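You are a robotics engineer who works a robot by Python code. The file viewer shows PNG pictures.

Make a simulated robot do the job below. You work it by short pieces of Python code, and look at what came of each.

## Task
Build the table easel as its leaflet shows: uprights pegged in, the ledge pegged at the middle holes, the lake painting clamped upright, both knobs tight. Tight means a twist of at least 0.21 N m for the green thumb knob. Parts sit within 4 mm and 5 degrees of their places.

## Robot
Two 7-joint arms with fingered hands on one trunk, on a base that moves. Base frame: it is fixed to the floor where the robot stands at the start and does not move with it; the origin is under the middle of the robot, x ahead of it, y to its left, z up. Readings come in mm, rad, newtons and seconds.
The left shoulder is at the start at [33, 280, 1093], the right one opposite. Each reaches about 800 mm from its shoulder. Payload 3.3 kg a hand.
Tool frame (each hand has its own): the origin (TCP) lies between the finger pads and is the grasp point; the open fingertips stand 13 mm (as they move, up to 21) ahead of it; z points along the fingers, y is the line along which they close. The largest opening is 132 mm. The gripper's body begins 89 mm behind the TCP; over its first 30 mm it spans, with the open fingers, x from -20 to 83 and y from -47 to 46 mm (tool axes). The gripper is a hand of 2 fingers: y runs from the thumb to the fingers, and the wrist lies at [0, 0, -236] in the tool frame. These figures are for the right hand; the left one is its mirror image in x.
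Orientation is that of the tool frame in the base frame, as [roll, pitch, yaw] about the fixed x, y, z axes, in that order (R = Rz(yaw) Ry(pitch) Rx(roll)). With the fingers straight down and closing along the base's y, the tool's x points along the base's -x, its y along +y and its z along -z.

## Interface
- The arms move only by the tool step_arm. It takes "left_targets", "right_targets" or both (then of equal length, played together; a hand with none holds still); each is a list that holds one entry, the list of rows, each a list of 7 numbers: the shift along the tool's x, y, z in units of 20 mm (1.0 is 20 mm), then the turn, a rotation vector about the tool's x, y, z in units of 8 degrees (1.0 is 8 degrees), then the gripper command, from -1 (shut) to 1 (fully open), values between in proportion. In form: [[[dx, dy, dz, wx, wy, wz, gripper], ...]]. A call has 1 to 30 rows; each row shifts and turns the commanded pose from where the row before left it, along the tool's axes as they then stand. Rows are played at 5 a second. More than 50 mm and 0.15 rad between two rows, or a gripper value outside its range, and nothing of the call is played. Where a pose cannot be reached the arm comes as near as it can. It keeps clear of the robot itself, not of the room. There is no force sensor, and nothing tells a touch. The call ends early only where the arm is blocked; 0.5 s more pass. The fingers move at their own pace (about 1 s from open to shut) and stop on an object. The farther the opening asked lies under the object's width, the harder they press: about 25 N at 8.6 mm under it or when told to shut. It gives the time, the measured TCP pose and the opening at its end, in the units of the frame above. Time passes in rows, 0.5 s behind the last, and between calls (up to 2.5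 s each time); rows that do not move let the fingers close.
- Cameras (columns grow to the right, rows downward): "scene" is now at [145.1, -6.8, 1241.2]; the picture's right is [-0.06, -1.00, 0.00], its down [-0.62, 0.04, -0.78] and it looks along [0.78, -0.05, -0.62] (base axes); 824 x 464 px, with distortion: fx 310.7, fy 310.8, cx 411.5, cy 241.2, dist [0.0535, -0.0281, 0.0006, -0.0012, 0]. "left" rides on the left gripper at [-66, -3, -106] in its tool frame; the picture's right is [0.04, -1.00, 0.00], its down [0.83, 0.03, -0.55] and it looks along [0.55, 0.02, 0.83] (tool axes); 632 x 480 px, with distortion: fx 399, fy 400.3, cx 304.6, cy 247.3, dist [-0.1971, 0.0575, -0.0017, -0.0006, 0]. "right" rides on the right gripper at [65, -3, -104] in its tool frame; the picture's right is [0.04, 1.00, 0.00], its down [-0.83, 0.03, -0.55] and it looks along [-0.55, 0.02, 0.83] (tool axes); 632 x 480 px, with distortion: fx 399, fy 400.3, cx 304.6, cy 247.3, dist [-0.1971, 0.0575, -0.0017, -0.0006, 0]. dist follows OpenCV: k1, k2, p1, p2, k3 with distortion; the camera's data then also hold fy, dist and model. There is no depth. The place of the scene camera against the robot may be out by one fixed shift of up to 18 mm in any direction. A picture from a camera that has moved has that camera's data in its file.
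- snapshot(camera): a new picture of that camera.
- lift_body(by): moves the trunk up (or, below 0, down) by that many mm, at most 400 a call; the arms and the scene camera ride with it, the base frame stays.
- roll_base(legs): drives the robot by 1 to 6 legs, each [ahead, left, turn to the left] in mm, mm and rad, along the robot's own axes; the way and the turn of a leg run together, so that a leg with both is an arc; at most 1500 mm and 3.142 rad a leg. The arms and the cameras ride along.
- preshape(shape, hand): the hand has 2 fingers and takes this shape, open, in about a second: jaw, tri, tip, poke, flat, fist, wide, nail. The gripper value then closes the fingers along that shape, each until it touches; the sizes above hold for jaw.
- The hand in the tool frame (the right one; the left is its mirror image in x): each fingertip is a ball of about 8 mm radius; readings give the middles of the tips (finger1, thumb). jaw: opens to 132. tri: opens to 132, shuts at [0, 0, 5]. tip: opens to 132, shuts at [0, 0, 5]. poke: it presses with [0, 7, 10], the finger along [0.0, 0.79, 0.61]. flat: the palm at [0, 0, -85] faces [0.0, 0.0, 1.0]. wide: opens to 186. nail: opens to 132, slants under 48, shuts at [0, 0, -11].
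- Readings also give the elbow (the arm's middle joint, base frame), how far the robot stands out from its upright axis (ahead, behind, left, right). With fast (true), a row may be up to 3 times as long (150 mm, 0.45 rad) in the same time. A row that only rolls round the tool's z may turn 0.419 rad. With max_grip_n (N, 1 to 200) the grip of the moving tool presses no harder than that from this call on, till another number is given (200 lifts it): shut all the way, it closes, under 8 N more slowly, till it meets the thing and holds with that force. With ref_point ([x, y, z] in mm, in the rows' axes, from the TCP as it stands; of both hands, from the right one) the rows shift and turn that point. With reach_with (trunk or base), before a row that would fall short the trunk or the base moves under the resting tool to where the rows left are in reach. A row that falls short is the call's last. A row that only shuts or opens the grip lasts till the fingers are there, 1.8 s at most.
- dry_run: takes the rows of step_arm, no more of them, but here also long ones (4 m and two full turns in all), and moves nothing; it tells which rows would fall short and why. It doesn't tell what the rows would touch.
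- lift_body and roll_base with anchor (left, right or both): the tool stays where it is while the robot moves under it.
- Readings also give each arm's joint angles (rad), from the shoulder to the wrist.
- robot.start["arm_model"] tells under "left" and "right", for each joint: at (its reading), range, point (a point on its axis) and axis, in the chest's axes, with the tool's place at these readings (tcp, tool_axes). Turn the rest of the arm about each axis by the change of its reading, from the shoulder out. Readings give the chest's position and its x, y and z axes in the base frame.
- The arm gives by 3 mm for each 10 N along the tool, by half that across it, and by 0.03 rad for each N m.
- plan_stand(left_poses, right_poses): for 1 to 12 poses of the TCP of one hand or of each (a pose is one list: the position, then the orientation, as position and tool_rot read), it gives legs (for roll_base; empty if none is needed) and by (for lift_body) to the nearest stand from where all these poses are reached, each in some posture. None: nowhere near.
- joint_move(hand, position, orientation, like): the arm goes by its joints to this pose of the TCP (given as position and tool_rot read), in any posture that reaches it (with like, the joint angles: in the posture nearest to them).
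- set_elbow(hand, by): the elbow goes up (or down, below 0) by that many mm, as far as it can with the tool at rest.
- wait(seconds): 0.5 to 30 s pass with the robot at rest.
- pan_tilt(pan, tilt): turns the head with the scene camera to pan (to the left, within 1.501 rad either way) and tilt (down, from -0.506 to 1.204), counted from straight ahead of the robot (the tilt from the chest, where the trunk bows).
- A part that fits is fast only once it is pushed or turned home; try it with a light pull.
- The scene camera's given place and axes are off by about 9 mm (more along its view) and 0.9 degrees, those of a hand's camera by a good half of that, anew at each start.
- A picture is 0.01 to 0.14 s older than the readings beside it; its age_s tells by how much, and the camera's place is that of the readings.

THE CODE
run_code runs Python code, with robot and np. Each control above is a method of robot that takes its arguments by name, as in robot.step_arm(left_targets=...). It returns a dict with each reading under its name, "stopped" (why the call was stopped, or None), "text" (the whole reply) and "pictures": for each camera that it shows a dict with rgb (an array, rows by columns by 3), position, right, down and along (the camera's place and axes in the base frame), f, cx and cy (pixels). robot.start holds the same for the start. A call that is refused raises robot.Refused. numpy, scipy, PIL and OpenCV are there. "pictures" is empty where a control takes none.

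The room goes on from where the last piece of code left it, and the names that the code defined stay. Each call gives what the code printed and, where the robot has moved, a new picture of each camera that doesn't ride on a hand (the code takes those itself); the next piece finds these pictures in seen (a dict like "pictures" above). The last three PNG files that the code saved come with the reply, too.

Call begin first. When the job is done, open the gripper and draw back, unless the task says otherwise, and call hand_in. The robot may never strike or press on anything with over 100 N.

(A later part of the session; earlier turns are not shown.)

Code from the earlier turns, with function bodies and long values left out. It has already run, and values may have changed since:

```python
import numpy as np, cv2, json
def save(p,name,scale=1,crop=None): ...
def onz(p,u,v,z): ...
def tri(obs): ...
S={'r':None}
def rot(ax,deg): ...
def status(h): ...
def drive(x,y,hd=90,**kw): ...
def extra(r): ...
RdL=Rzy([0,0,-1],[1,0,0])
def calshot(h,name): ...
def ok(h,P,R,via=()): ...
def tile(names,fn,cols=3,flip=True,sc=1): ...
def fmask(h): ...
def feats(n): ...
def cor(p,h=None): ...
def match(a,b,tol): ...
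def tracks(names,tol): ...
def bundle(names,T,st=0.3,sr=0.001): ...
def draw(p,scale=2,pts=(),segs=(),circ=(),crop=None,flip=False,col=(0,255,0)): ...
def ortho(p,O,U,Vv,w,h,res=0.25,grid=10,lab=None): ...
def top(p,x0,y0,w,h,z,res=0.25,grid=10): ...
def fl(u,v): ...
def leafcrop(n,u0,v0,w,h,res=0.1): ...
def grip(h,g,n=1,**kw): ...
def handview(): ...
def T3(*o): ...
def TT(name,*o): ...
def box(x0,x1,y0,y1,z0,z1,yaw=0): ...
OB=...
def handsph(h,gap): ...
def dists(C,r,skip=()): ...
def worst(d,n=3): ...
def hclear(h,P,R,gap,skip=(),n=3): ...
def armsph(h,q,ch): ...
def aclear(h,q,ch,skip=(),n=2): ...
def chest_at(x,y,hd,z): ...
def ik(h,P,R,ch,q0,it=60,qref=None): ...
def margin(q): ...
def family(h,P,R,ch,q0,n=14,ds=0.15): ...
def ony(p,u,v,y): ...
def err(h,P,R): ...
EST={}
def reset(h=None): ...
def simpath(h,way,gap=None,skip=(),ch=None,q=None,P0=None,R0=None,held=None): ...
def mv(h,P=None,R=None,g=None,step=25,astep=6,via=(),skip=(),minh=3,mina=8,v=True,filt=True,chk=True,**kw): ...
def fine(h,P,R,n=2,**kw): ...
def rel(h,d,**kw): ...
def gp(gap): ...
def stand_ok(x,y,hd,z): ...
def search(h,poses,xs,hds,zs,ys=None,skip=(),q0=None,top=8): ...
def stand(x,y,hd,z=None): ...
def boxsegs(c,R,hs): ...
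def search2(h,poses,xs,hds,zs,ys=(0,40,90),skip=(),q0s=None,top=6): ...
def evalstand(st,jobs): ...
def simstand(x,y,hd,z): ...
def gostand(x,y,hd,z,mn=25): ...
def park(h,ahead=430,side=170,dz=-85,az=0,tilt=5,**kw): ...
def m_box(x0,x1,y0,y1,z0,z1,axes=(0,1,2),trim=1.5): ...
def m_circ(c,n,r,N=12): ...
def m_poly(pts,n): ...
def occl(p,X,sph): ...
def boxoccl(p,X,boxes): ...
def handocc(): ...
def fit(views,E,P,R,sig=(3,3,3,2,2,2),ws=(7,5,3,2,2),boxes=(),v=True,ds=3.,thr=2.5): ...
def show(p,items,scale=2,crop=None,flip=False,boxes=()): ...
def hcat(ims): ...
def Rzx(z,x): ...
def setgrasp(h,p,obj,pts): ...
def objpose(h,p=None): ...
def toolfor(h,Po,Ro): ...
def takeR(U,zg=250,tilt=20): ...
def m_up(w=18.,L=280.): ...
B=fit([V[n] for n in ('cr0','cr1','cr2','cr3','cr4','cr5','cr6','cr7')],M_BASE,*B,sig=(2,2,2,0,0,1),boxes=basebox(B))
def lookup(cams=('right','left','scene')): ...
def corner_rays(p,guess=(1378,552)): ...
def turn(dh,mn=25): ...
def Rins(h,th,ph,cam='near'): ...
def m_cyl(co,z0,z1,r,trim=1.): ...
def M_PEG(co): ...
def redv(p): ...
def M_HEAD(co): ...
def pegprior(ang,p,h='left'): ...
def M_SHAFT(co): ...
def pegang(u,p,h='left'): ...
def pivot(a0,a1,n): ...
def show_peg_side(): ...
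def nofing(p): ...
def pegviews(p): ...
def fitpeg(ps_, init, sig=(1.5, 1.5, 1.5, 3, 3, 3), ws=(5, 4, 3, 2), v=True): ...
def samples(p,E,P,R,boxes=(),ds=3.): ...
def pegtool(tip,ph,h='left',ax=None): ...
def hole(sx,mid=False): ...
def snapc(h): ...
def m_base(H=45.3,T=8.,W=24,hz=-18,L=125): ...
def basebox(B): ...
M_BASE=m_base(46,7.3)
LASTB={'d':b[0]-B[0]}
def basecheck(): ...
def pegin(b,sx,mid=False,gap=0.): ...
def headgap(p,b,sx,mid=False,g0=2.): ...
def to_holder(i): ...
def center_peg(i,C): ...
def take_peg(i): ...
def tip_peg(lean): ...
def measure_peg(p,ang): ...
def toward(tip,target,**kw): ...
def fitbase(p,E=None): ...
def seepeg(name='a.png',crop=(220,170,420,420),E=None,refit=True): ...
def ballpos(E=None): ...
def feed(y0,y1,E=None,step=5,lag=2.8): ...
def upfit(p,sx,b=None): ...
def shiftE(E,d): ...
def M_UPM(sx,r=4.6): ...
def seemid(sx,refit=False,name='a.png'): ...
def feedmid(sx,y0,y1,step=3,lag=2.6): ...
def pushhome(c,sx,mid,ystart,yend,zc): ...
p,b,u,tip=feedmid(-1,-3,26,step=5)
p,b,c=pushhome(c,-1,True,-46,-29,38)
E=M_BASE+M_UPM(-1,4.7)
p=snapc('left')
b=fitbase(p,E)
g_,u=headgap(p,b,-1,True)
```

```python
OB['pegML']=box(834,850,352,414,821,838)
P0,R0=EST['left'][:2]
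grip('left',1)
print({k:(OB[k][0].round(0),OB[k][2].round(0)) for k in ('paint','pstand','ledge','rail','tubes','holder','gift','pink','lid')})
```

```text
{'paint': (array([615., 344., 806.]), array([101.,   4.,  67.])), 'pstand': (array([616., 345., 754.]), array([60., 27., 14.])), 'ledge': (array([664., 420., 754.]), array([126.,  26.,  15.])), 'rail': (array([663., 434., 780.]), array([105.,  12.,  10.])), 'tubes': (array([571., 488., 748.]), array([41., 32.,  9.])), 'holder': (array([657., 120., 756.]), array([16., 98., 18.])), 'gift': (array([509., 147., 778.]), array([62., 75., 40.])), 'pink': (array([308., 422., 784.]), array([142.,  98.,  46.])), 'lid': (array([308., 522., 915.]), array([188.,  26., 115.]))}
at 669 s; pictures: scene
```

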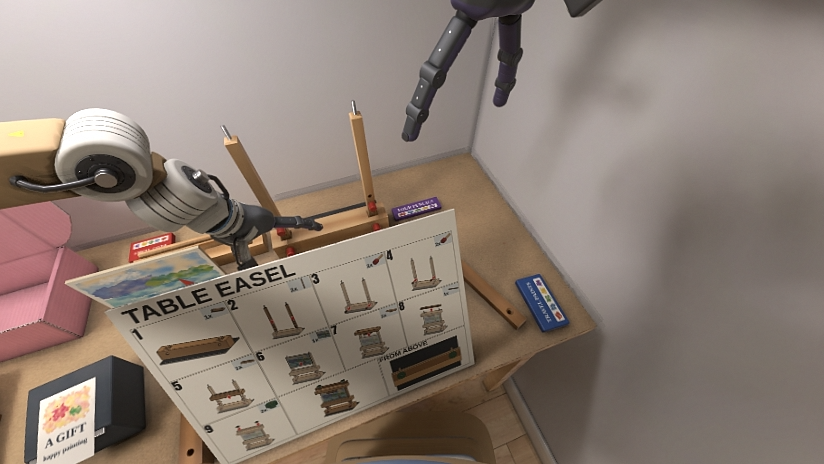

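```python
mv('left',P0+[-20,-30,70],None,minh=0)
mv('left',[740,290,960],RdL)
LV=[]
for P,R in (([664,350,915],RdL),([690,420,880],rot('z',70)@RdL),([630,420,880],rot('z',70)@RdL)):
    try:
        mv('left',P,R); LV.append(snapc('left'))
    except Exception as e: print(e)
for i,p in enumerate(LV): save(draw(p,1.6),f'{"abc"[i]}.png')
```

```text
left at [820.9 300.7 905. ] dev [0.2 0.9 2.7] [ 5. -6.  5.] gap 130.5 q [ 1.71  0.8  -1.82  2.02 -1.11 -0.29  1.53] arm [('leaf', 84.6, 14)]
left at [742.8 289.  958. ] dev [ 2.8 -1.  -2. ] [ 1. -3.  1.] gap 130.5 q [ 2.03  0.71 -2.04  1.78 -1.32  0.28  1.39] arm [('upL', 135.9, 14)]
left at [663.7 349.8 916.8] dev [-0.3 -0.2  1.8] [-2.  4.  2.] gap 130.5 q [ 1.97  0.78 -2.22  1.48 -1.22  0.29  1.01] arm [('upL', 148.5, 14)]
picture pose - reading [ 1.5  0.1 -2.3]
clearance {'hand': [('paint', -5.8, 9), ('wall', 45.3, 3), ('upL', 57.1, 30)], 'arm': [('wall', 81.0, 14), ('upL', 107.8, 14)], 'err': np.float64(0.0), 'margin': np.float64(0.2), 'q': array([ 1.664,  0.426, -2.154,  0.653, -1.267,  0.472,  1.853])}
clearance {'hand': [('paint', -5.8, 9), ('wall', 45.3, 3), ('upL', 81.7, 3)], 'arm': [('wall', 81.0, 14), ('lid', 127.0, 14)], 'err': np.float64(0.0), 'margin': np.float64(0.21), 'q': array([ 1.682,  0.564, -2.173,  0.701, -1.253,  0.465,  1.762])}
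at 673 s; pictures: scene, a.png
```

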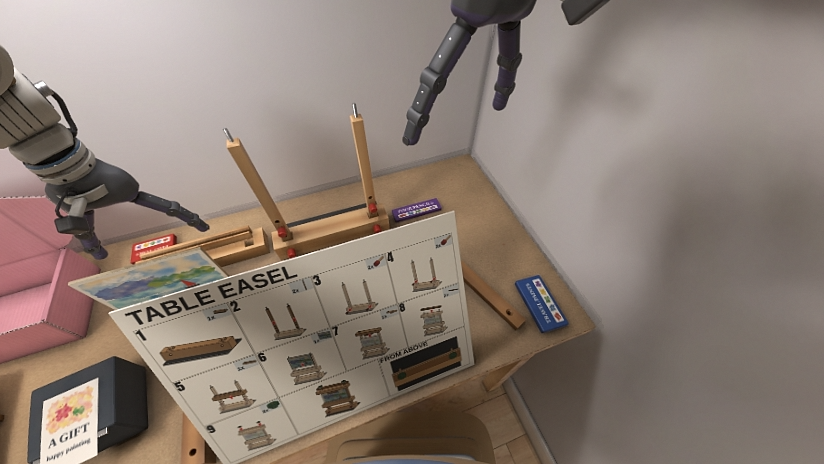

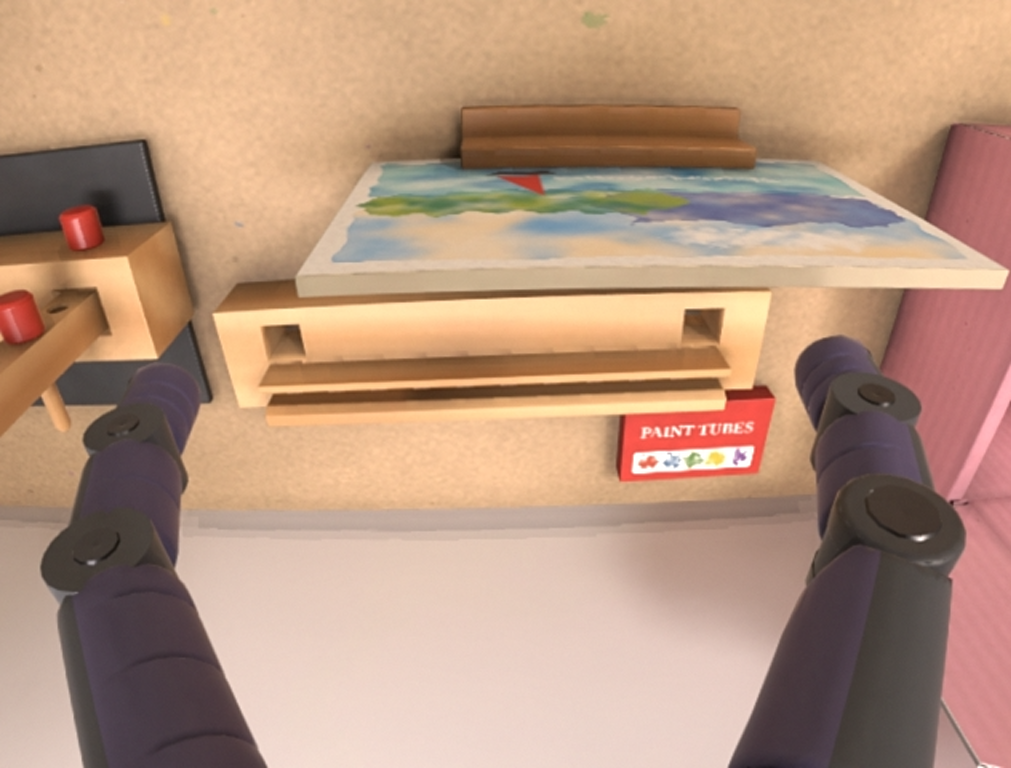

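```python
for P,R in (([700,420,905],rot('z',80)@RdL),([610,415,905],rot('z',80)@RdL),([560,415,900],rot('y',-25)@rot('z',85)@RdL)):
    try:
        mv('left',P,R); LV.append(snapc('left'))
    except Exception as e: print(e)
for i,p in enumerate(LV[1:]): save(draw(p,1.6),f'{"abc"[i]}.png')
```

```text
left at [698.5 421.3 905.6] dev [-1.5  1.3  0.6] [ 1. -3. -4.] gap 130.5 q [ 1.73  0.45 -2.11  0.71 -1.33  0.44  2.03] arm [('wall', 83.6, 14)]
left at [611.4 413.7 905.4] dev [ 1.4 -1.3  0.4] [-2.  0.  1.] gap 130.5 q [ 1.77  0.67 -2.12  0.83 -1.33  0.39  1.92] arm [('wall', 90.5, 14)]
picture pose - reading [ 0.7 -0.4 -0.8]
left at [558.5 414.8 899.9] dev [-1.5 -0.2 -0.1] [-3.  6. -0.] gap 130.5 q [ 1.65  0.77 -2.44  0.45 -0.99  1.16  1.8 ] arm [('lid', 69.2, 14)]
picture pose - reading [ 0.1  1.  -2. ]
at 680 s; pictures: scene, a.png, b.png, c.png
```

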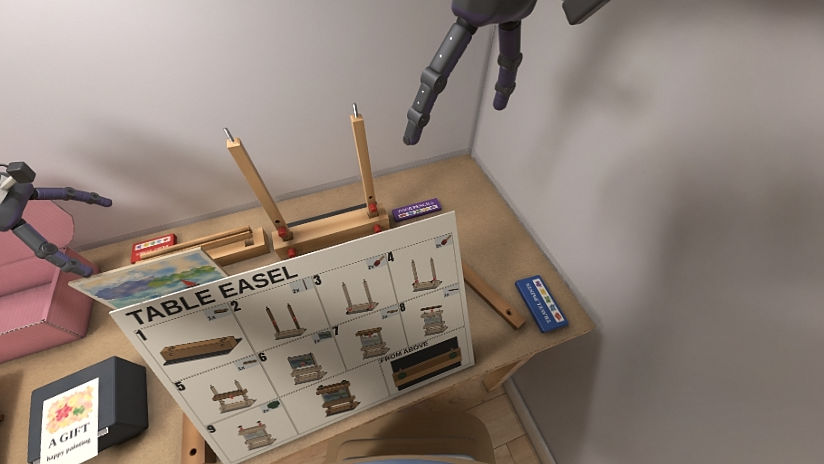

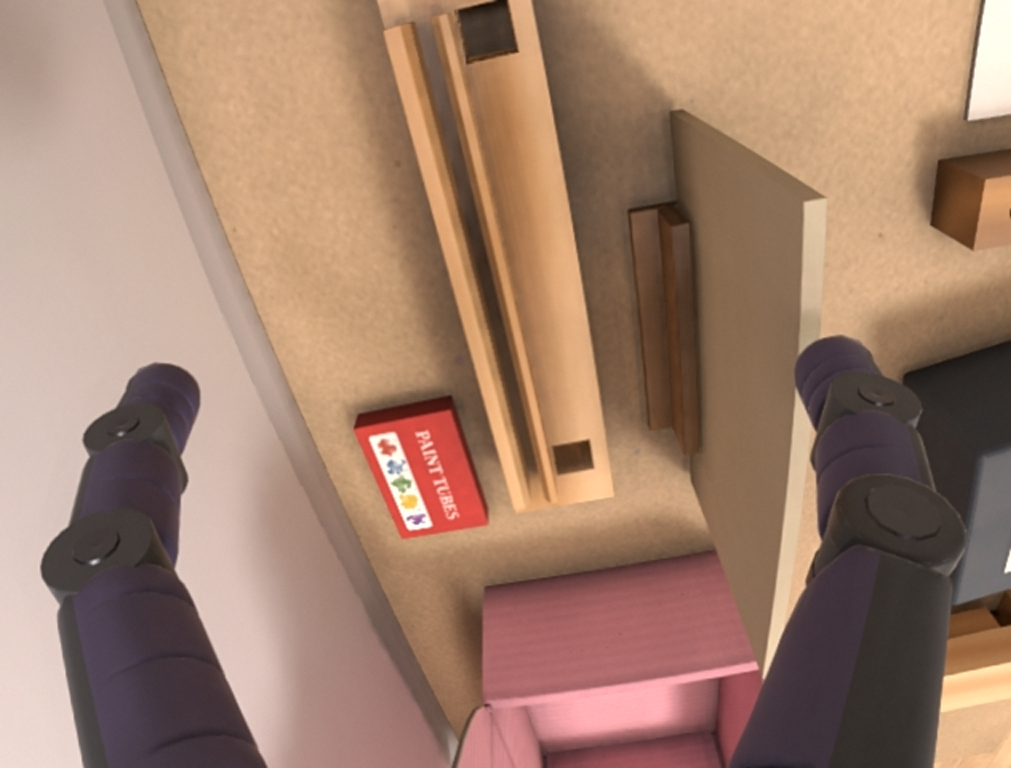

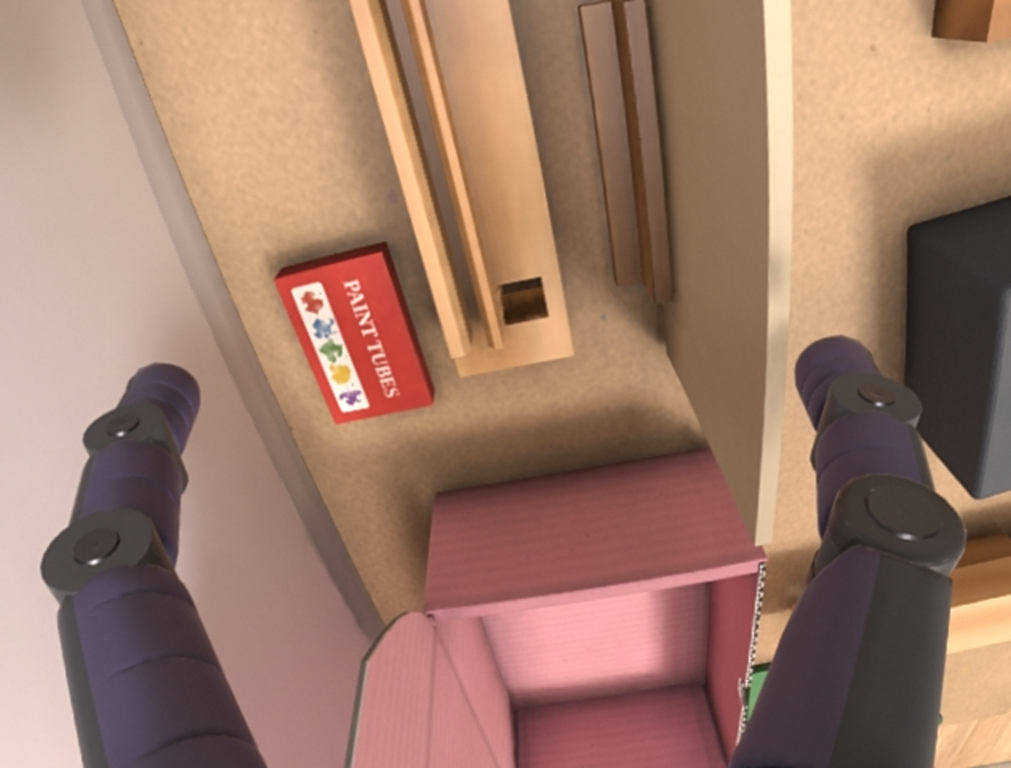

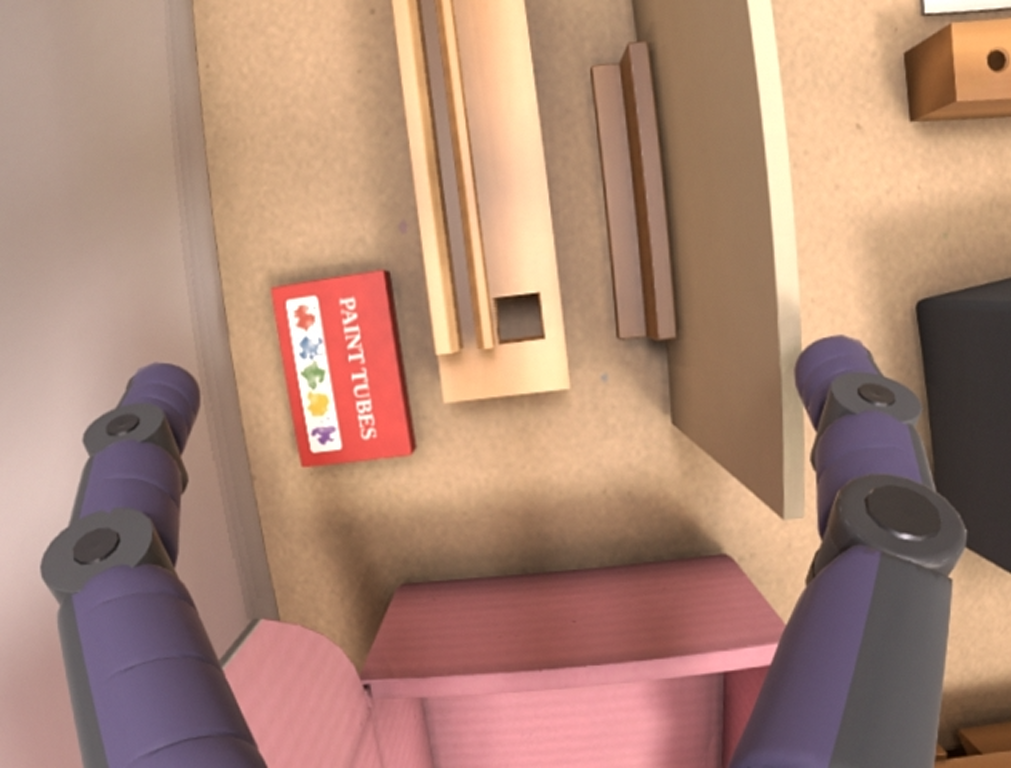

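```python
save(hcat([draw(LV[0],6,crop=(125,165,225,275)),draw(LV[0],6,crop=(400,165,500,275))]),'a.png')
save(hcat([draw(LV[1],6,crop=(230,0,350,100)),draw(LV[2],6,crop=(260,150,380,250))]),'b.png')
save(draw(LV[3],8,crop=(255,165,375,265)),'c.png')
```

```text
at 680 s; pictures: a.png, b.png, c.png
```

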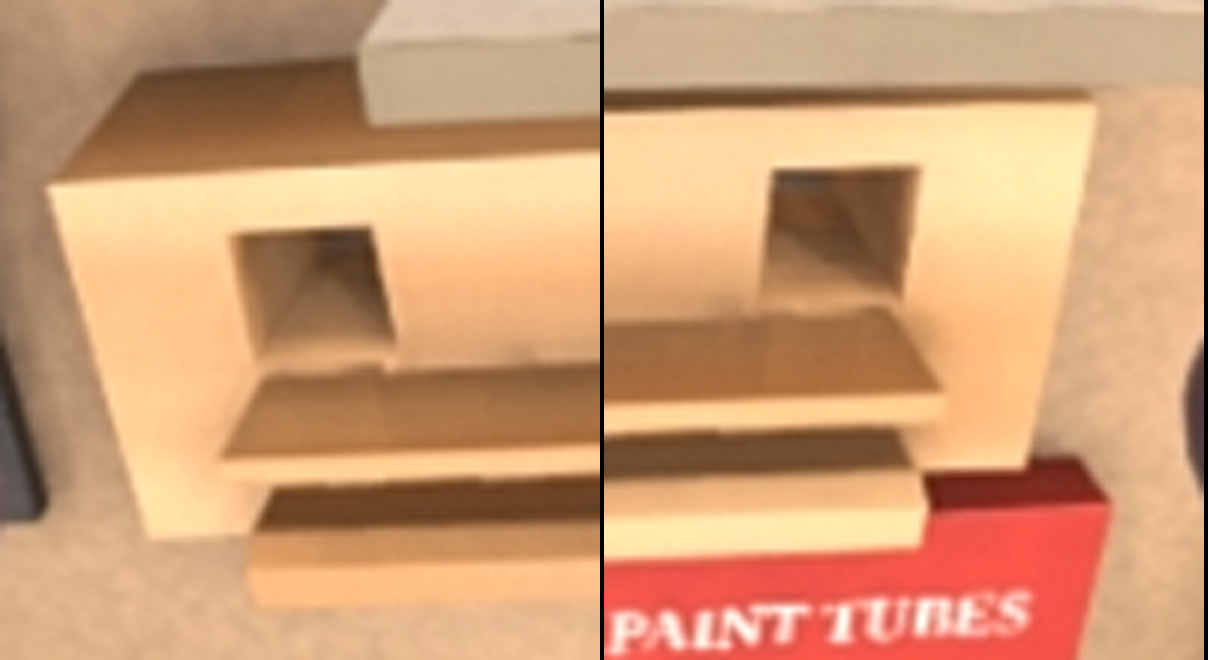

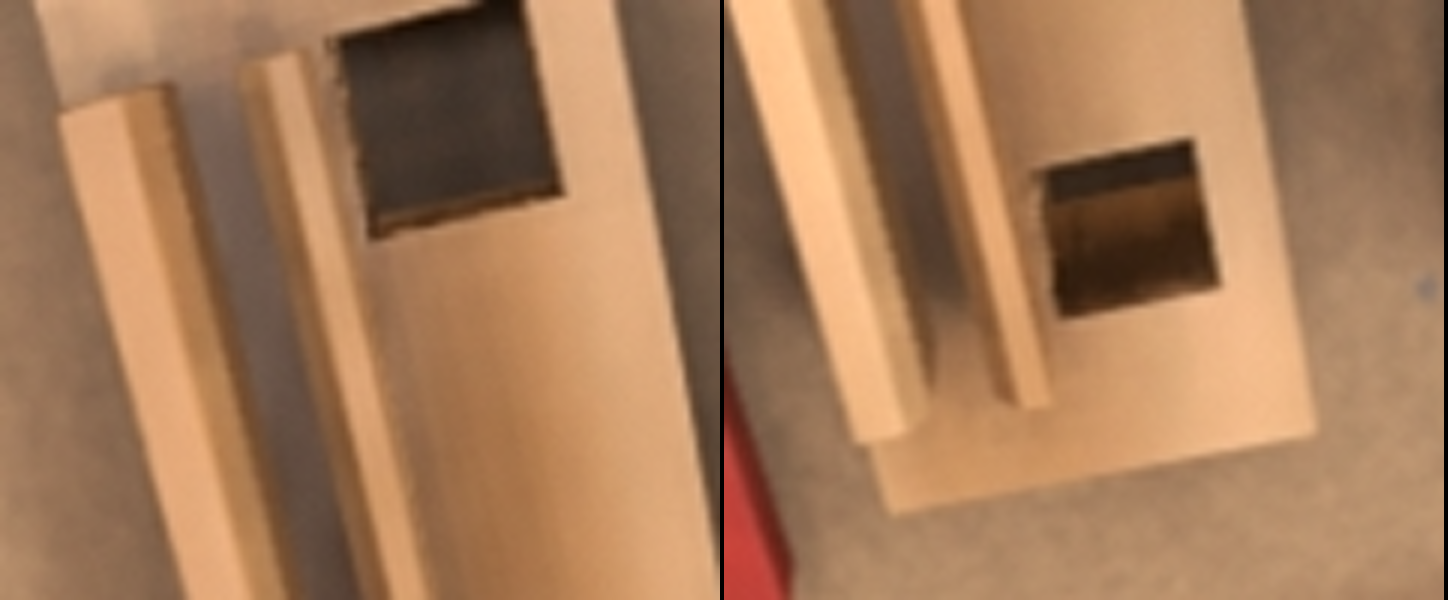

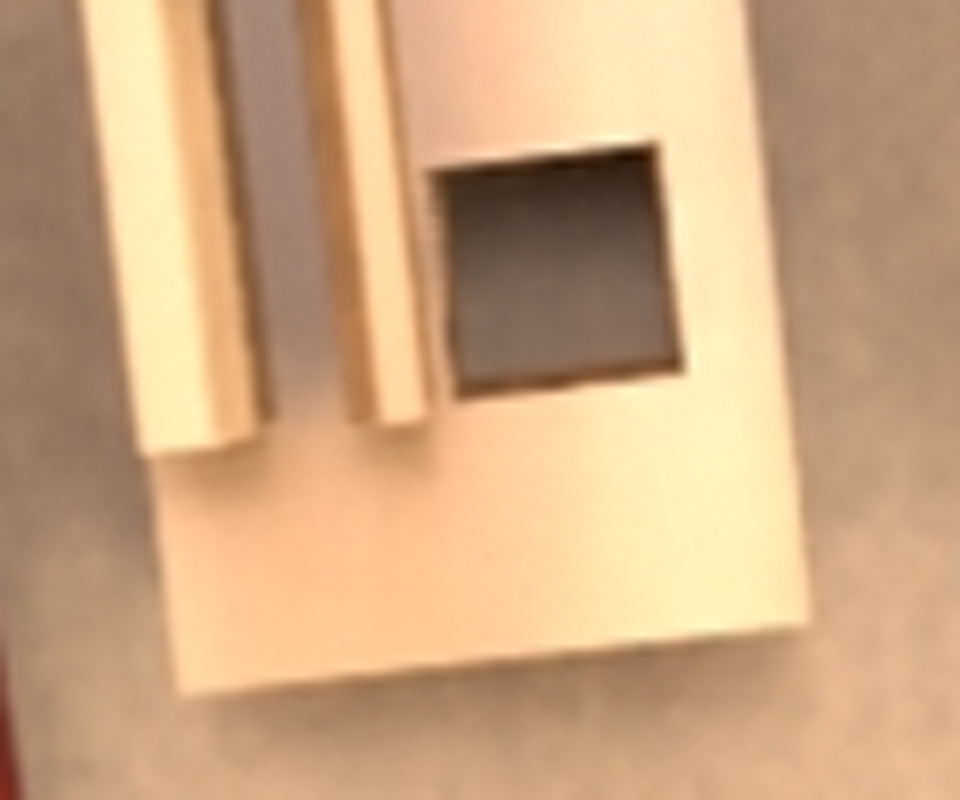

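```python
def cp(x,y,s,x0,y0,off=0): return (x0+(x-off+.5)/s-.5,y0+(y+.5)/s-.5)
A1=lambda x,y:(LV[0],*cp(x,y,6,125,165)); A2=lambda x,y:(LV[0],*cp(x,y,6,400,165,604))
B1=lambda x,y:(LV[1],*cp(x,y,6,230,0)); B2=lambda x,y:(LV[2],*cp(x,y,6,260,150,724)); C1=lambda x,y:(LV[3],*cp(x,y,8,255,165))
pts={'L corner front':[A2(1095,104),B2(1317,434),C1(810,625)],'L corner wall':[A2(1027,467),B2(890,516),C1(180,697)],
'Lhole out front':[A2(922,165),B2(1221,287),C1(685,372)],'Lhole in front':[A2(772,168),B2(1194,138),C1(657,143)],'Lhole out wall':[A2(904,298),B2(1057,320),C1(456,401)],'Lhole in wall':[A2(760,300),B2(1035,170),C1(432,170)],
'rail1 top front':[A2(943,394),B2(1048,407),C1(424,420)],'rail1 top back':[A2(940,418),B2(1016,411),C1(381,426)],
'rail2 top wall':[A2(921,545),B2(853,443),C1(142,455)],'rail2 top in':[A2(924,508),B2(905,433),C1(220,448)],'rail2 ch':[A2(922,472),B2(928,408),C1(258,432)],
'Rhole in front':[A1(372,226),B1(565,195)],'Rhole in wall':[A1(398,350),B1(370,241)],'Rhole out wall':[A1(255,358),B1(333,37)],
'R rail1 front':[A1(222,460),B1(303,50)],'R rail2 wall':[A1(255,606),B1(60,118)],'R rail2 in':[A1(247,570),B1(125,95)]}
for k,o in pts.items():
    X,r=tri(o); print(k,X.round(1),r)
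for nm,o,z in (('R corner front',A1(50,188),768),('R corner wall',A1(146,539),768),('R bottom',A1(140,74),738.2)): print(nm,onz(*o,z).round(1))
```

```text
L corner front [540.5 392.6 772. ] [1.6, 0.9, 1.1]
L corner wall [540.1 443.6 772. ] [1.2, 0.9, 0.8]
Lhole out front [561.4 400.4 772. ] [1.2, 0.8, 0.8]
Lhole in front [579.6 400.4 771.8] [1.4, 1.0, 0.9]
Lhole out wall [560.9 418.8 771.3] [0.9, 0.5, 0.5]
Lhole in wall [579.4 418.1 771.8] [1.0, 1.0, 0.9]
rail1 top front [561.5 420.5 791.3] [1.6, 0.9, 0.9]
rail1 top back [561.4 423.8 791. ] [1.4, 0.7, 0.8]
rail2 top wall [561.2 441.6 791.3] [1.0, 0.6, 0.7]
rail2 top in [561.4 435.9 791.5] [1.5, 0.7, 1.0]
rail2 ch [561.6 433.3 787.9] [0.9, 0.5, 0.7]
Rhole in front [751.5 399.8 774.5] [0.6, 0.6]
Rhole in wall [751.7 418.  772.6] [0.0, 0.0]
Rhole out wall [769.9 417.3 773.8] [0.4, 0.4]
R rail1 front [769.  419.4 793.4] [0.8, 0.8]
R rail2 wall [769.1 440.2 794. ] [0.1, 0.1]
R rail2 in [769.2 434.6 793.9] [0.6, 0.6]
R corner front [792.9 395.9 768. ]
R corner wall [793.5 447.3 768. ]
R bottom [791.1 394.  738.2]
at 680 s; pictures: none, as the robot has not moved
```

```python
print([j['range'] for j in robot.start['arm_model']['left']['joints']] if 'joints' in robot.start['arm_model']['left'] else robot.start['arm_model']['left'].keys())
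def m_ledge(H=30.,yb=17.,yf=-34.5,L=125.,hw=9.3,Lr=104.,hr=20.,r1=(-11.2,-14.4),r2=(-26.5,-32.2)):
    E=m_box(-L,L,yf,yb,-H,0)
    for sx in (-95,95): E+=m_poly([[sx-hw,-hw,0],[sx+hw,-hw,0],[sx+hw,hw,0],[sx-hw,hw,0]],[0,0,1])
    for a,b in (r1,r2): E+=m_poly([[-Lr,a,hr],[Lr,a,hr],[Lr,b,hr],[-Lr,b,hr]],[0,0,1])
    return E
def ledgeboxes(o): return [(o[0]+o[1]@c,o[1],np.array(h)) for c,h in (([0,-8.7,-15],[124.5,25.3,14.6]),([0,-13.5,10],[103.5,2,9.5]),([0,-28.5,10],[103.5,3.3,9.5]))]
print(basebox(B))
M_L=m_ledge(); L0=(np.array([665.5,409.3,770.]),rot('z',180))
PB=[(np.array([615.,344,806]),np.eye(3),np.array([100.,3,66]))]
for p in LV: o=fit([p],M_L,*L0,sig=(3,3,2,.3,.3,1),boxes=ledgeboxes(L0)+PB)
LG=fit(LV,M_L,*L0,sig=(3,3,2,.3,.3,1),boxes=ledgeboxes(L0)+PB)
save(hcat([show(LV[1],[(M_L,*LG)],2.5,crop=(220,0,420,340),boxes=ledgeboxes(LG)),show(LV[3],[(M_L,*LG)],2.5,crop=(220,0,420,340),boxes=ledgeboxes(LG))]),'a.png')
save(show(LV[0],[(M_L,*LG)],3.5,crop=(110,150,500,290),boxes=ledgeboxes(LG)+PB),'b.png')
```

```text
dict_keys(['at', 'range', 'point', 'axis', 'slides', 'tcp', 'tool_axes'])
[(array([937.592, 376.432, 768.144]), array([[ 1.   ,  0.011,  0.   ],
       [-0.011,  1.   , -0.   ],
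       [-0.   ,  0.   ,  1.   ]]), array([121.,  20.,  21.]))]
fit P [666.37 410.4  771.02] d [0.87 1.1  1.02] rot [ 0.04 -0.    0.1 ] n 384 med 0.29 sd [0.22 0.14 0.21 0.22 0.2  0.12]
fit P [665.86 408.41 772.5 ] d [ 0.36 -0.89  2.5 ] rot [ 0.73 -0.02  0.05] n 333 med 0.17 sd [0.25 0.05 0.39 0.2  0.17 0.04]
fit P [664.67 408.93 771.12] d [-0.83 -0.37  1.12] rot [ 0.56 -0.01  0.07] n 219 med 0.17 sd [0.34 0.08 0.56 0.23 0.25 0.07]
fit P [664.63 409.86 772.43] d [-0.87  0.56  2.43] rot [0.91 0.03 0.05] n 268 med 0.12 sd [0.12 0.07 0.49 0.17 0.26 0.06]
fit P [665.17 408.64 773.31] d [-0.33 -0.66  3.31] rot [ 1.04 -0.53 -0.11] n 1095 med 0.37 sd [0.13 0.04 0.09 0.14 0.09 0.03]
at 680 s; pictures: a.png, b.png
```

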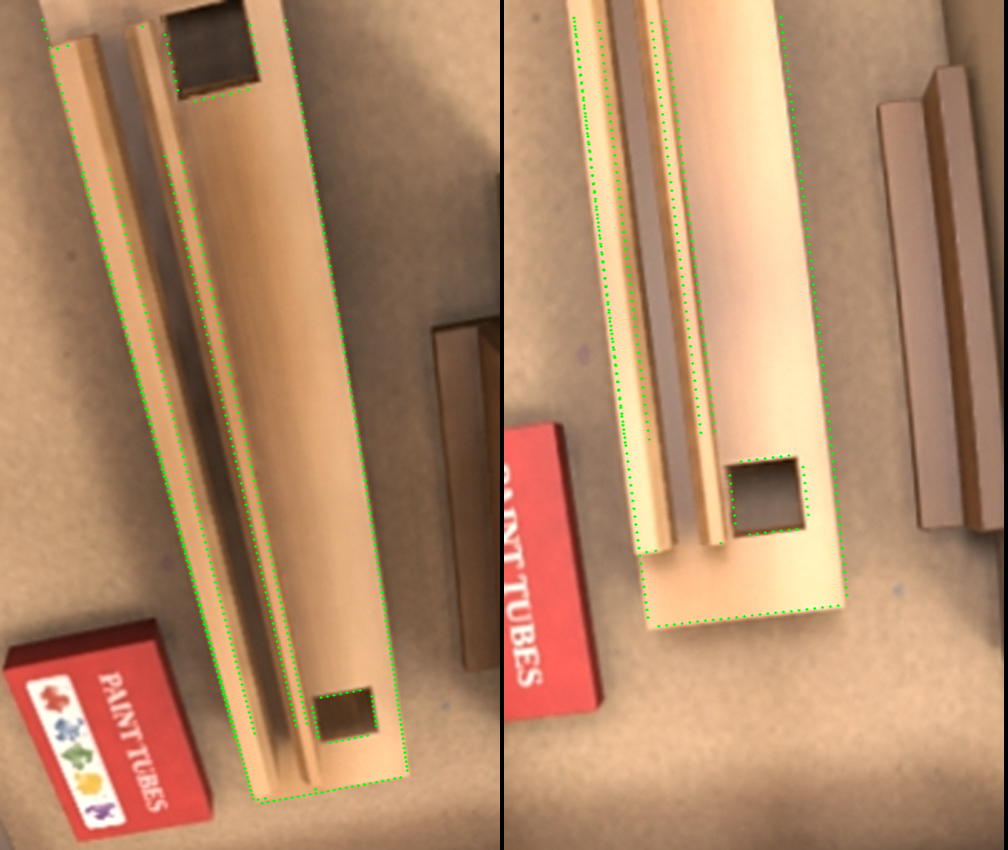

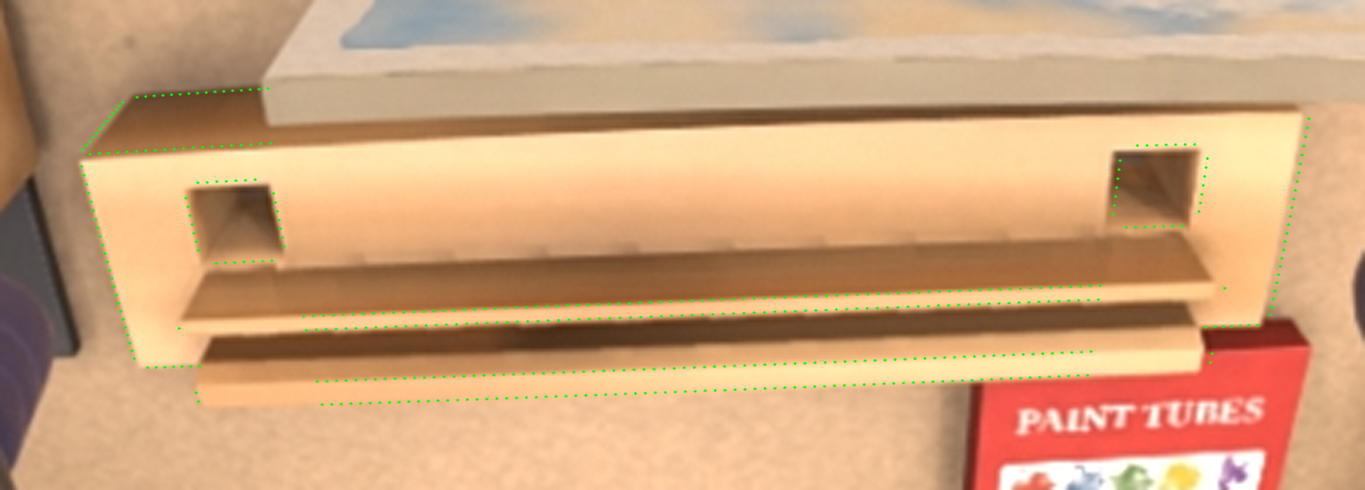

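```python
print(robot.start['arm_model']['left']['range'])
q=np.array(S['r']['left_joint angles']); print(q)
res={}
for nm,Rp in (('camR',rot('y',-8)@rot('z',90)@RdL),('camL',rot('y',8)@rot('z',-90)@RdL)):
    Rk_=rot('z',180)@Rp
    pl=[(B[0]+[0,-21.7,z+17],Rp) for z in (310,190,75)]; pk=[(np.array([665.5,431,786.]),Rk_),(np.array([665.5,431,930.]),Rk_)]
    print(nm,'place'); q0s=[[1.7,.5,-2.0,1.2,-1.2,.3,2.0 if nm=='camR' else -.6]]
    res[nm+'pl']=search2('left',pl,[800,900,1000],[30,50,70,90],[1200,1260,1320],ys=(0,),q0s=q0s,top=4)
    print(nm,'pick'); q0s=[[1.7,.5,-2.0,1.2,-1.2,.3,-.6 if nm=='camR' else 2.0]]
    res[nm+'pk']=search2('left',pk,[700,800,900],[30,50,70,90],[1150,1200,1260],ys=(0,),q0s=q0s,top=4)
```

```text
[[-1.15192, 2.96706], [-0.40143, 2.56563], [-2.56563, 2.56563], [0.03491, 2.51327], [-1.46608, 1.46608], [-2.00713, 2.00713], [-3.00197, 3.00197]]
[ 1.646  0.77  -2.435  0.45  -0.99   1.164  1.805]
camR place
14.8 (900, -190, 70, 1260) 0.07 31.1 [ 2.04 -0.16 -2.49  0.56 -1.26  1.14  2.67] [ 1.76 -0.03 -1.97  0.59 -1.36  0.51  2.57] [ 1.5  -0.1  -2.08  0.41 -1.15  0.49  2.57]
4.1 (900, -190, 70, 1320) 0.02 31.1 [ 1.87 -0.13 -2.23  0.46 -1.4   0.84  2.53] [ 1.62 -0.04 -1.99  0.53 -1.26  0.47  2.57] [ 1.36 -0.17 -2.5   0.32 -0.77  0.76  2.87]
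0.8 (900, -203, 50, 1260) 0.0 31.1 [ 2.2   0.64 -2.02  1.39 -1.46  0.51  2.97] [ 1.79  0.76 -1.74  1.47 -1.41  0.17  3.  ] [ 1.52  0.73 -1.78  1.38 -1.17  0.03  2.93]
0.8 (1000, -190, 70, 1260) 0.0 31.1 [ 2.1   0.3  -2.04  1.02 -1.46  0.65  2.59] [ 1.78  0.43 -1.81  1.15 -1.38  0.29  2.66] [ 1.54  0.4  -1.85  1.05 -1.17  0.18  2.61]
camR pick
26.4 (900, -198, 30, 1260) 0.13 70.0 [ 1.47  1.59 -2.36  1.39 -0.79  0.06 -0.66] [ 1.03  1.87 -1.37  1.64 -1.33  0.04 -0.72]
19.9 (800, -203, 50, 1260) 0.1 69.9 [ 1.37  0.67 -2.15  0.8  -1.03  0.26 -0.61] [ 1.77  0.84 -2.11  1.15 -1.37  0.2  -0.58]
19.6 (900, -198, 30, 1200) 0.1 63.6 [ 1.71  1.79 -2.15  1.49 -1.19 -0.09 -0.8 ] [ 0.74  1.99 -1.03  1.7  -1.37  0.19 -0.7 ]
17.8 (900, -203, 50, 1260) 0.09 70.0 [ 1.37  0.94 -2.17  0.96 -0.95  0.21 -0.72] [ 1.84  1.11 -2.15  1.25 -1.38  0.12 -0.76]
camL place
2.3 (1000, -203, 50, 1320) 0.01 16.8 [ 2.21  0.68 -2.29  1.56 -1.45  0.47 -0.18] [ 1.76  0.78 -1.98  1.5  -1.44  0.13 -0.17] [ 1.48  0.69 -2.03  1.3  -1.18  0.03 -0.24]
0.2 (800, -198, 30, 1320) 0.0 4.4 [ 2.19  0.64 -2.32  1.42 -1.46  0.54  0.06] [ 1.73  0.75 -1.95  1.36 -1.47  0.18  0.06] [ 1.45  0.66 -1.99  1.15 -1.22  0.11 -0.  ]
0.1 (1000, -190, 70, 1320) 0.0 30.6 [ 1.97 -0.04 -2.39  0.74 -1.47  0.79 -0.61] [ 1.68  0.03 -2.16  0.72 -1.38  0.44 -0.55] [ 1.37 -0.14 -2.54  0.34 -1.08  0.69 -0.48]
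0.0 (800, -198, 30, 1260) 0.0 27.4 [ 2.37  0.53 -2.49  1.37 -1.47  0.74 -0.02] [ 1.99  0.72 -2.15  1.44 -1.46  0.35  0.1 ] [ 1.6   0.73 -1.96  1.3  -1.35  0.12  0.05]
camL pick
43.9 (700, -203, 50, 1260) 0.22 70.0 [ 1.3   0.65 -1.92  0.76 -0.93  0.28  2.5 ] [ 1.66  0.83 -1.88  1.13 -1.25  0.23  2.6 ]
41.6 (800, -203, 50, 1260) 0.21 70.0 [ 1.29  0.94 -1.93  0.99 -0.86  0.26  2.42] [ 1.71  1.11 -1.91  1.28 -1.26  0.21  2.46]
33.2 (900, -203, 50, 1260) 0.17 69.9 [ 1.28  1.13 -2.02  0.99 -0.78  0.36  2.28] [ 1.77  1.32 -1.96  1.24 -1.3   0.23  2.2 ]
27.7 (700, -198, 30, 1260) 0.14 70.0 [ 1.25  1.36 -1.98  1.43 -0.71  0.09  2.72] [ 1.75  1.57 -1.86  1.66 -1.33  0.05  2.72]
at 680 s; pictures: none, as the robot has not moved
```

```python
for t in (8,10,12):
    Rp=rot('y',-t)@rot('z',90)@RdL
    print(t,hclear('left',B[0]+[0,-21.7,75+17]+[0,0,0],Rp,18),hclear('left',B[0]+[0,-21.7,75+17],Rp,34))
Rp=rot('y',-11)@rot('z',90)@RdL; Rk_=rot('z',180)@Rp
pl=[(B[0]+[0,-21.7,z+17],Rp) for z in (305,190,75)]; pk=[(np.array([665.5,431,786.]),Rk_),(np.array([665.5,431,915.]),Rk_)]
a=search2('left',pl,[880,920,960,1000],[60,66,72,80],[1240,1270,1300],ys=(0,),q0s=[[1.7,.5,-2.0,1.2,-1.2,.3,2.5]],top=8)
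a=search2('left',pk,[800,860,920,960],[30,40,50,60],[1240,1270,1300],ys=(0,),q0s=[[1.7,.5,-2.0,1.2,-1.2,.3,-.6]],top=8)
```

```text
8 [('upR', 14.4, 30), ('upL', 21.2, 33), ('base', 79.4, 0)] [('upR', 14.4, 30), ('upL', 21.2, 33), ('base', 79.4, 0)]
10 [('upL', 14.6, 33), ('upR', 19.0, 30), ('base', 79.4, 0)] [('upL', 14.6, 33), ('upR', 19.0, 30), ('base', 79.4, 0)]
12 [('upL', 8.1, 33), ('upR', 23.8, 30), ('base', 79.5, 0)] [('upL', 8.1, 33), ('upR', 23.8, 30), ('base', 79.5, 0)]
22.1 (960, -177, 80, 1270) 0.13 22.1 [ 1.99 -0.2  -2.39  0.51 -1.27  1.1   2.52] [ 1.76 -0.05 -2.04  0.66 -1.23  0.6   2.55] [ 1.49 -0.14 -2.19  0.43 -1.01  0.61  2.55]
19.9 (920, -187, 72, 1240) 0.1 22.1 [ 2.06 -0.12 -2.38  0.54 -1.37  1.08  2.54] [ 1.83  0.1  -1.94  0.82 -1.3   0.51  2.66] [ 1.59  0.08 -1.98  0.76 -1.1   0.39  2.66]
15.3 (920, -187, 72, 1300) 0.08 22.1 [ 1.92  0.01 -2.04  0.66 -1.39  0.68  2.57] [ 1.69  0.1  -1.96  0.81 -1.19  0.44  2.67] [ 1.43 -0.03 -2.11  0.5  -0.98  0.48  2.61]
13.5 (880, -194, 66, 1300) 0.07 22.1 [ 1.92  0.08 -1.98  0.72 -1.4   0.61  2.66] [ 1.69  0.16 -1.93  0.85 -1.2   0.39  2.76] [ 1.44  0.04 -2.05  0.57 -0.99  0.41  2.68]
13.5 (960, -187, 72, 1300) 0.07 22.1 [ 1.94  0.21 -1.92  0.92 -1.4   0.55  2.62] [ 1.71  0.27 -1.91  1.01 -1.19  0.36  2.69] [ 1.46  0.18 -2.    0.79 -0.99  0.33  2.61]
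12.6 (960, -177, 80, 1240) 0.06 22.1 [ 2.08 -0.2  -2.5   0.55 -1.17  1.23  2.61] [ 1.82 -0.07 -2.05  0.64 -1.28  0.65  2.53] [ 1.57 -0.08 -2.09  0.57 -1.09  0.54  2.55]
12.1 (920, -194, 66, 1300) 0.06 22.1 [ 1.94  0.28 -1.89  0.98 -1.41  0.49  2.72] [ 1.7   0.33 -1.89  1.07 -1.2   0.31  2.78] [ 1.46  0.25 -1.97  0.86 -0.99  0.27  2.7 ]
10.3 (880, -198, 60, 1300) 0.05 22.1 [ 1.94  0.34 -1.86  1.04 -1.41  0.44  2.81] [ 1.7   0.39 -1.87  1.11 -1.21  0.27  2.86] [ 1.46  0.31 -1.94  0.92 -0.99  0.22  2.78]
49.1 (960, -203, 50, 1300) 0.25 49.1 [ 1.2   0.89 -2.23  0.74 -0.81  0.32 -0.77] [ 1.68  1.16 -2.2   1.15 -1.21  0.1  -0.85]
48.1 (920, -203, 50, 1300) 0.24 51.2 [ 1.21  0.82 -2.2   0.73 -0.87  0.29 -0.74] [ 1.67  1.07 -2.19  1.17 -1.23  0.11 -0.76]
44.2 (860, -203, 50, 1300) 0.22 50.6 [ 1.22  0.67 -2.2   0.65 -0.93  0.31 -0.67] [ 1.64  0.92 -2.16  1.13 -1.25  0.14 -0.64]
36.1 (920, -203, 40, 1300) 0.18 59.0 [ 1.21  1.16 -2.22  1.06 -0.75  0.17 -0.63] [ 1.75  1.45 -2.18  1.37 -1.29 -0.03 -0.76]
35.8 (800, -203, 40, 1300) 0.18 60.6 [ 1.24  0.9  -2.14  0.96 -0.92  0.16 -0.5 ] [ 1.66  1.13 -2.12  1.34 -1.29  0.05 -0.48]
35.7 (860, -203, 40, 1300) 0.18 60.9 [ 1.23  1.05 -2.18  1.05 -0.84  0.15 -0.55] [ 1.7   1.3  -2.14  1.38 -1.29  0.   -0.6 ]
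35.2 (960, -203, 40, 1300) 0.18 55.7 [ 1.21  1.21 -2.32  1.05 -0.66  0.23 -0.65] [ 1.76  1.54 -2.16  1.33 -1.29 -0.05 -0.89]
29.3 (920, -203, 50, 1270) 0.15 55.8 [ 1.33  0.91 -2.19  0.9  -0.94  0.21 -0.74] [ 1.77  1.1  -2.18  1.21 -1.32  0.1  -0.77]
at 680 s; pictures: none, as the robot has not moved
```

```python
Rp=rot('y',-9.5)@rot('z',90)@RdL; Rk_=rot('z',180)@Rp
mv('left',[620,330,980],rot('z',20)@RdL)
mv('left',[610,290,1000],rot('z',-30)@RdL)
print(simstand(920,-205,52,1290))
status('right')
```

```text
left at [620.9 329.7 978. ] dev [ 0.9 -0.3 -2. ] [ 3. -4.  5.] gap 130.5 q [ 2.18  0.93 -2.24  1.6  -1.38  0.33  1.29] arm [('lamp', 168.2, 10)]
left at [ 608.7  289.7 1000.8] dev [-1.3 -0.3  0.8] [-2. -3. -8.] gap 130.5 q [ 2.36  1.02 -2.3   1.82 -1.44  0.35  0.5 ] arm [('lamp', 156.6, 12)]
[('r:wallR', 48.9, 15), ('l:leaf', 62.3, 3), ('l:lamp', 66.3, 43), ('l:upL', 76.9, 0)]
right P [1117.6  191.6 1131.8] z [-0.173 -0.001 -0.985] y [-0.925 -0.342  0.163] gap 130.7 q [2.344, -0.087, -2.206, 1.073, -1.159, 1.103, 0.501] elb [1206.  -44. 1399.]
at 686 s; pictures: scene
```

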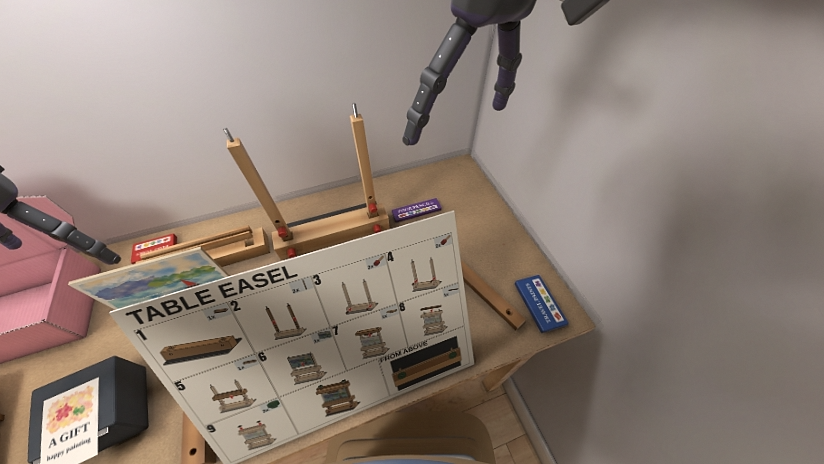

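```python
gostand(890,-205,52,1285)
status('left')
grip('left',gp(36))
print(ok('left',[665.5,431,900],Rk_,via=[([680,380,980],rot('z',-70)@RdL)]))
print(simpath('left',[([680,380,980],rot('z',-70)@RdL),([665.5,431,900],Rk_),([665.5,431,786],Rk_)],skip=['ledge','rail']))
```

```text
[('l:leaf', 62.3, 3), ('l:lamp', 71.2, 43), ('r:wallR', 78.8, 15), ('l:upL', 80.5, 0)]
base (array([ 897.992, -207.358]), np.float64(52.07279104822718)) chest [ 895.781 -197.805 1283.6  ]
L [ 762.158  347.43  1071.5  ] R [1217.238   96.36  1201.7  ]
left P [ 762.2  347.4 1071.5] z [ 0.002 -0.004 -1.   ] y [ 0.668 -0.744  0.005] gap 130.5 q [2.318, 1.025, -2.251, 1.796, -1.468, 0.346, 0.485] elb [ 581.  242. 1388.]
(True, 'every row is in reach\nleft fingertips at the last pose, as now bent (base frame): [[1263.0, 140.0, 894.0], [1285.0, 188.0, 894.0]]')
{'hand': [('paint', 16.5, 6), ('pstand', 20.2, 3), ('table', 33.8, 0)], 'arm': [('upL', 57.3, 12), ('wall', 70.0, 14)], 'err': np.float64(0.0), 'margin': np.float64(0.02), 'q': array([ 1.384,  0.74 , -2.49 ,  0.868, -0.742,  0.383, -0.52 ])}
at 692 s; pictures: scene
```

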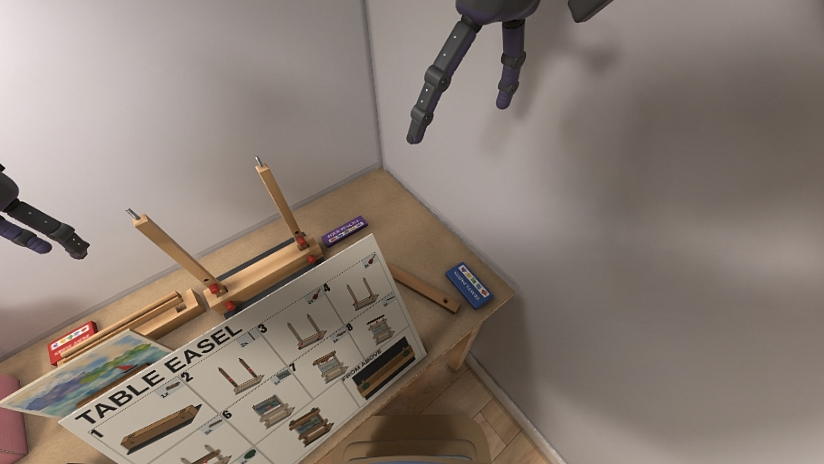

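```python
mv('left',[665.5,431,900],Rk_,via=[([680,380,980],rot('z',-70)@RdL)])
p1=snapc('left')
fine('left',[665.5,431,835],Rk_,n=1)
p2=snapc('left')
for p in (p1,p2): o=fit([nofing(p)],M_L,*L0,sig=(3,3,2,.3,.3,1),boxes=ledgeboxes(L0)+PB)
save(hcat([show(p1,[(M_L,*fit([nofing(p1)],M_L,*L0,sig=(3,3,2,.3,.3,1),boxes=ledgeboxes(L0)+PB,v=False))],1.4,boxes=ledgeboxes(L0)),show(p2,[(M_L,*o)],1.4,boxes=ledgeboxes(o))]),'a.png')
```

```text
left at [664.7 429.6 900.8] dev [-0.8 -1.4  0.8] [-5.  1. -3.] gap 37.1 q [ 1.73  0.96 -2.31  1.2  -1.16  0.2  -0.66] arm [('wall', 73.6, 14)]
picture pose - reading [ 0.9  0.6 -1.9]
left at [664.1 432.6 834.2] dev [-1.4  1.6 -0.8] [5. 1. 0.] gap 37.1 q [ 1.46  0.9  -2.18  1.01 -1.04  0.17 -0.7 ] arm [('wall', 71.8, 14)]
picture pose - reading [ 0.6 -1.   0. ]
fit P [666.38 409.27 772.24] d [ 0.88 -0.03  2.24] rot [ 0.54 -0.22  0.01] n 381 med 0.21 sd [0.21 0.06 0.37 0.18 0.21 0.04]
fit P [665.82 408.57 772.85] d [ 0.32 -0.73  2.85] rot [ 0.78 -0.03  0.06] n 345 med 0.26 sd [0.4  0.05 0.29 0.15 0.17 0.03]
at 695 s; pictures: scene, a.png
```

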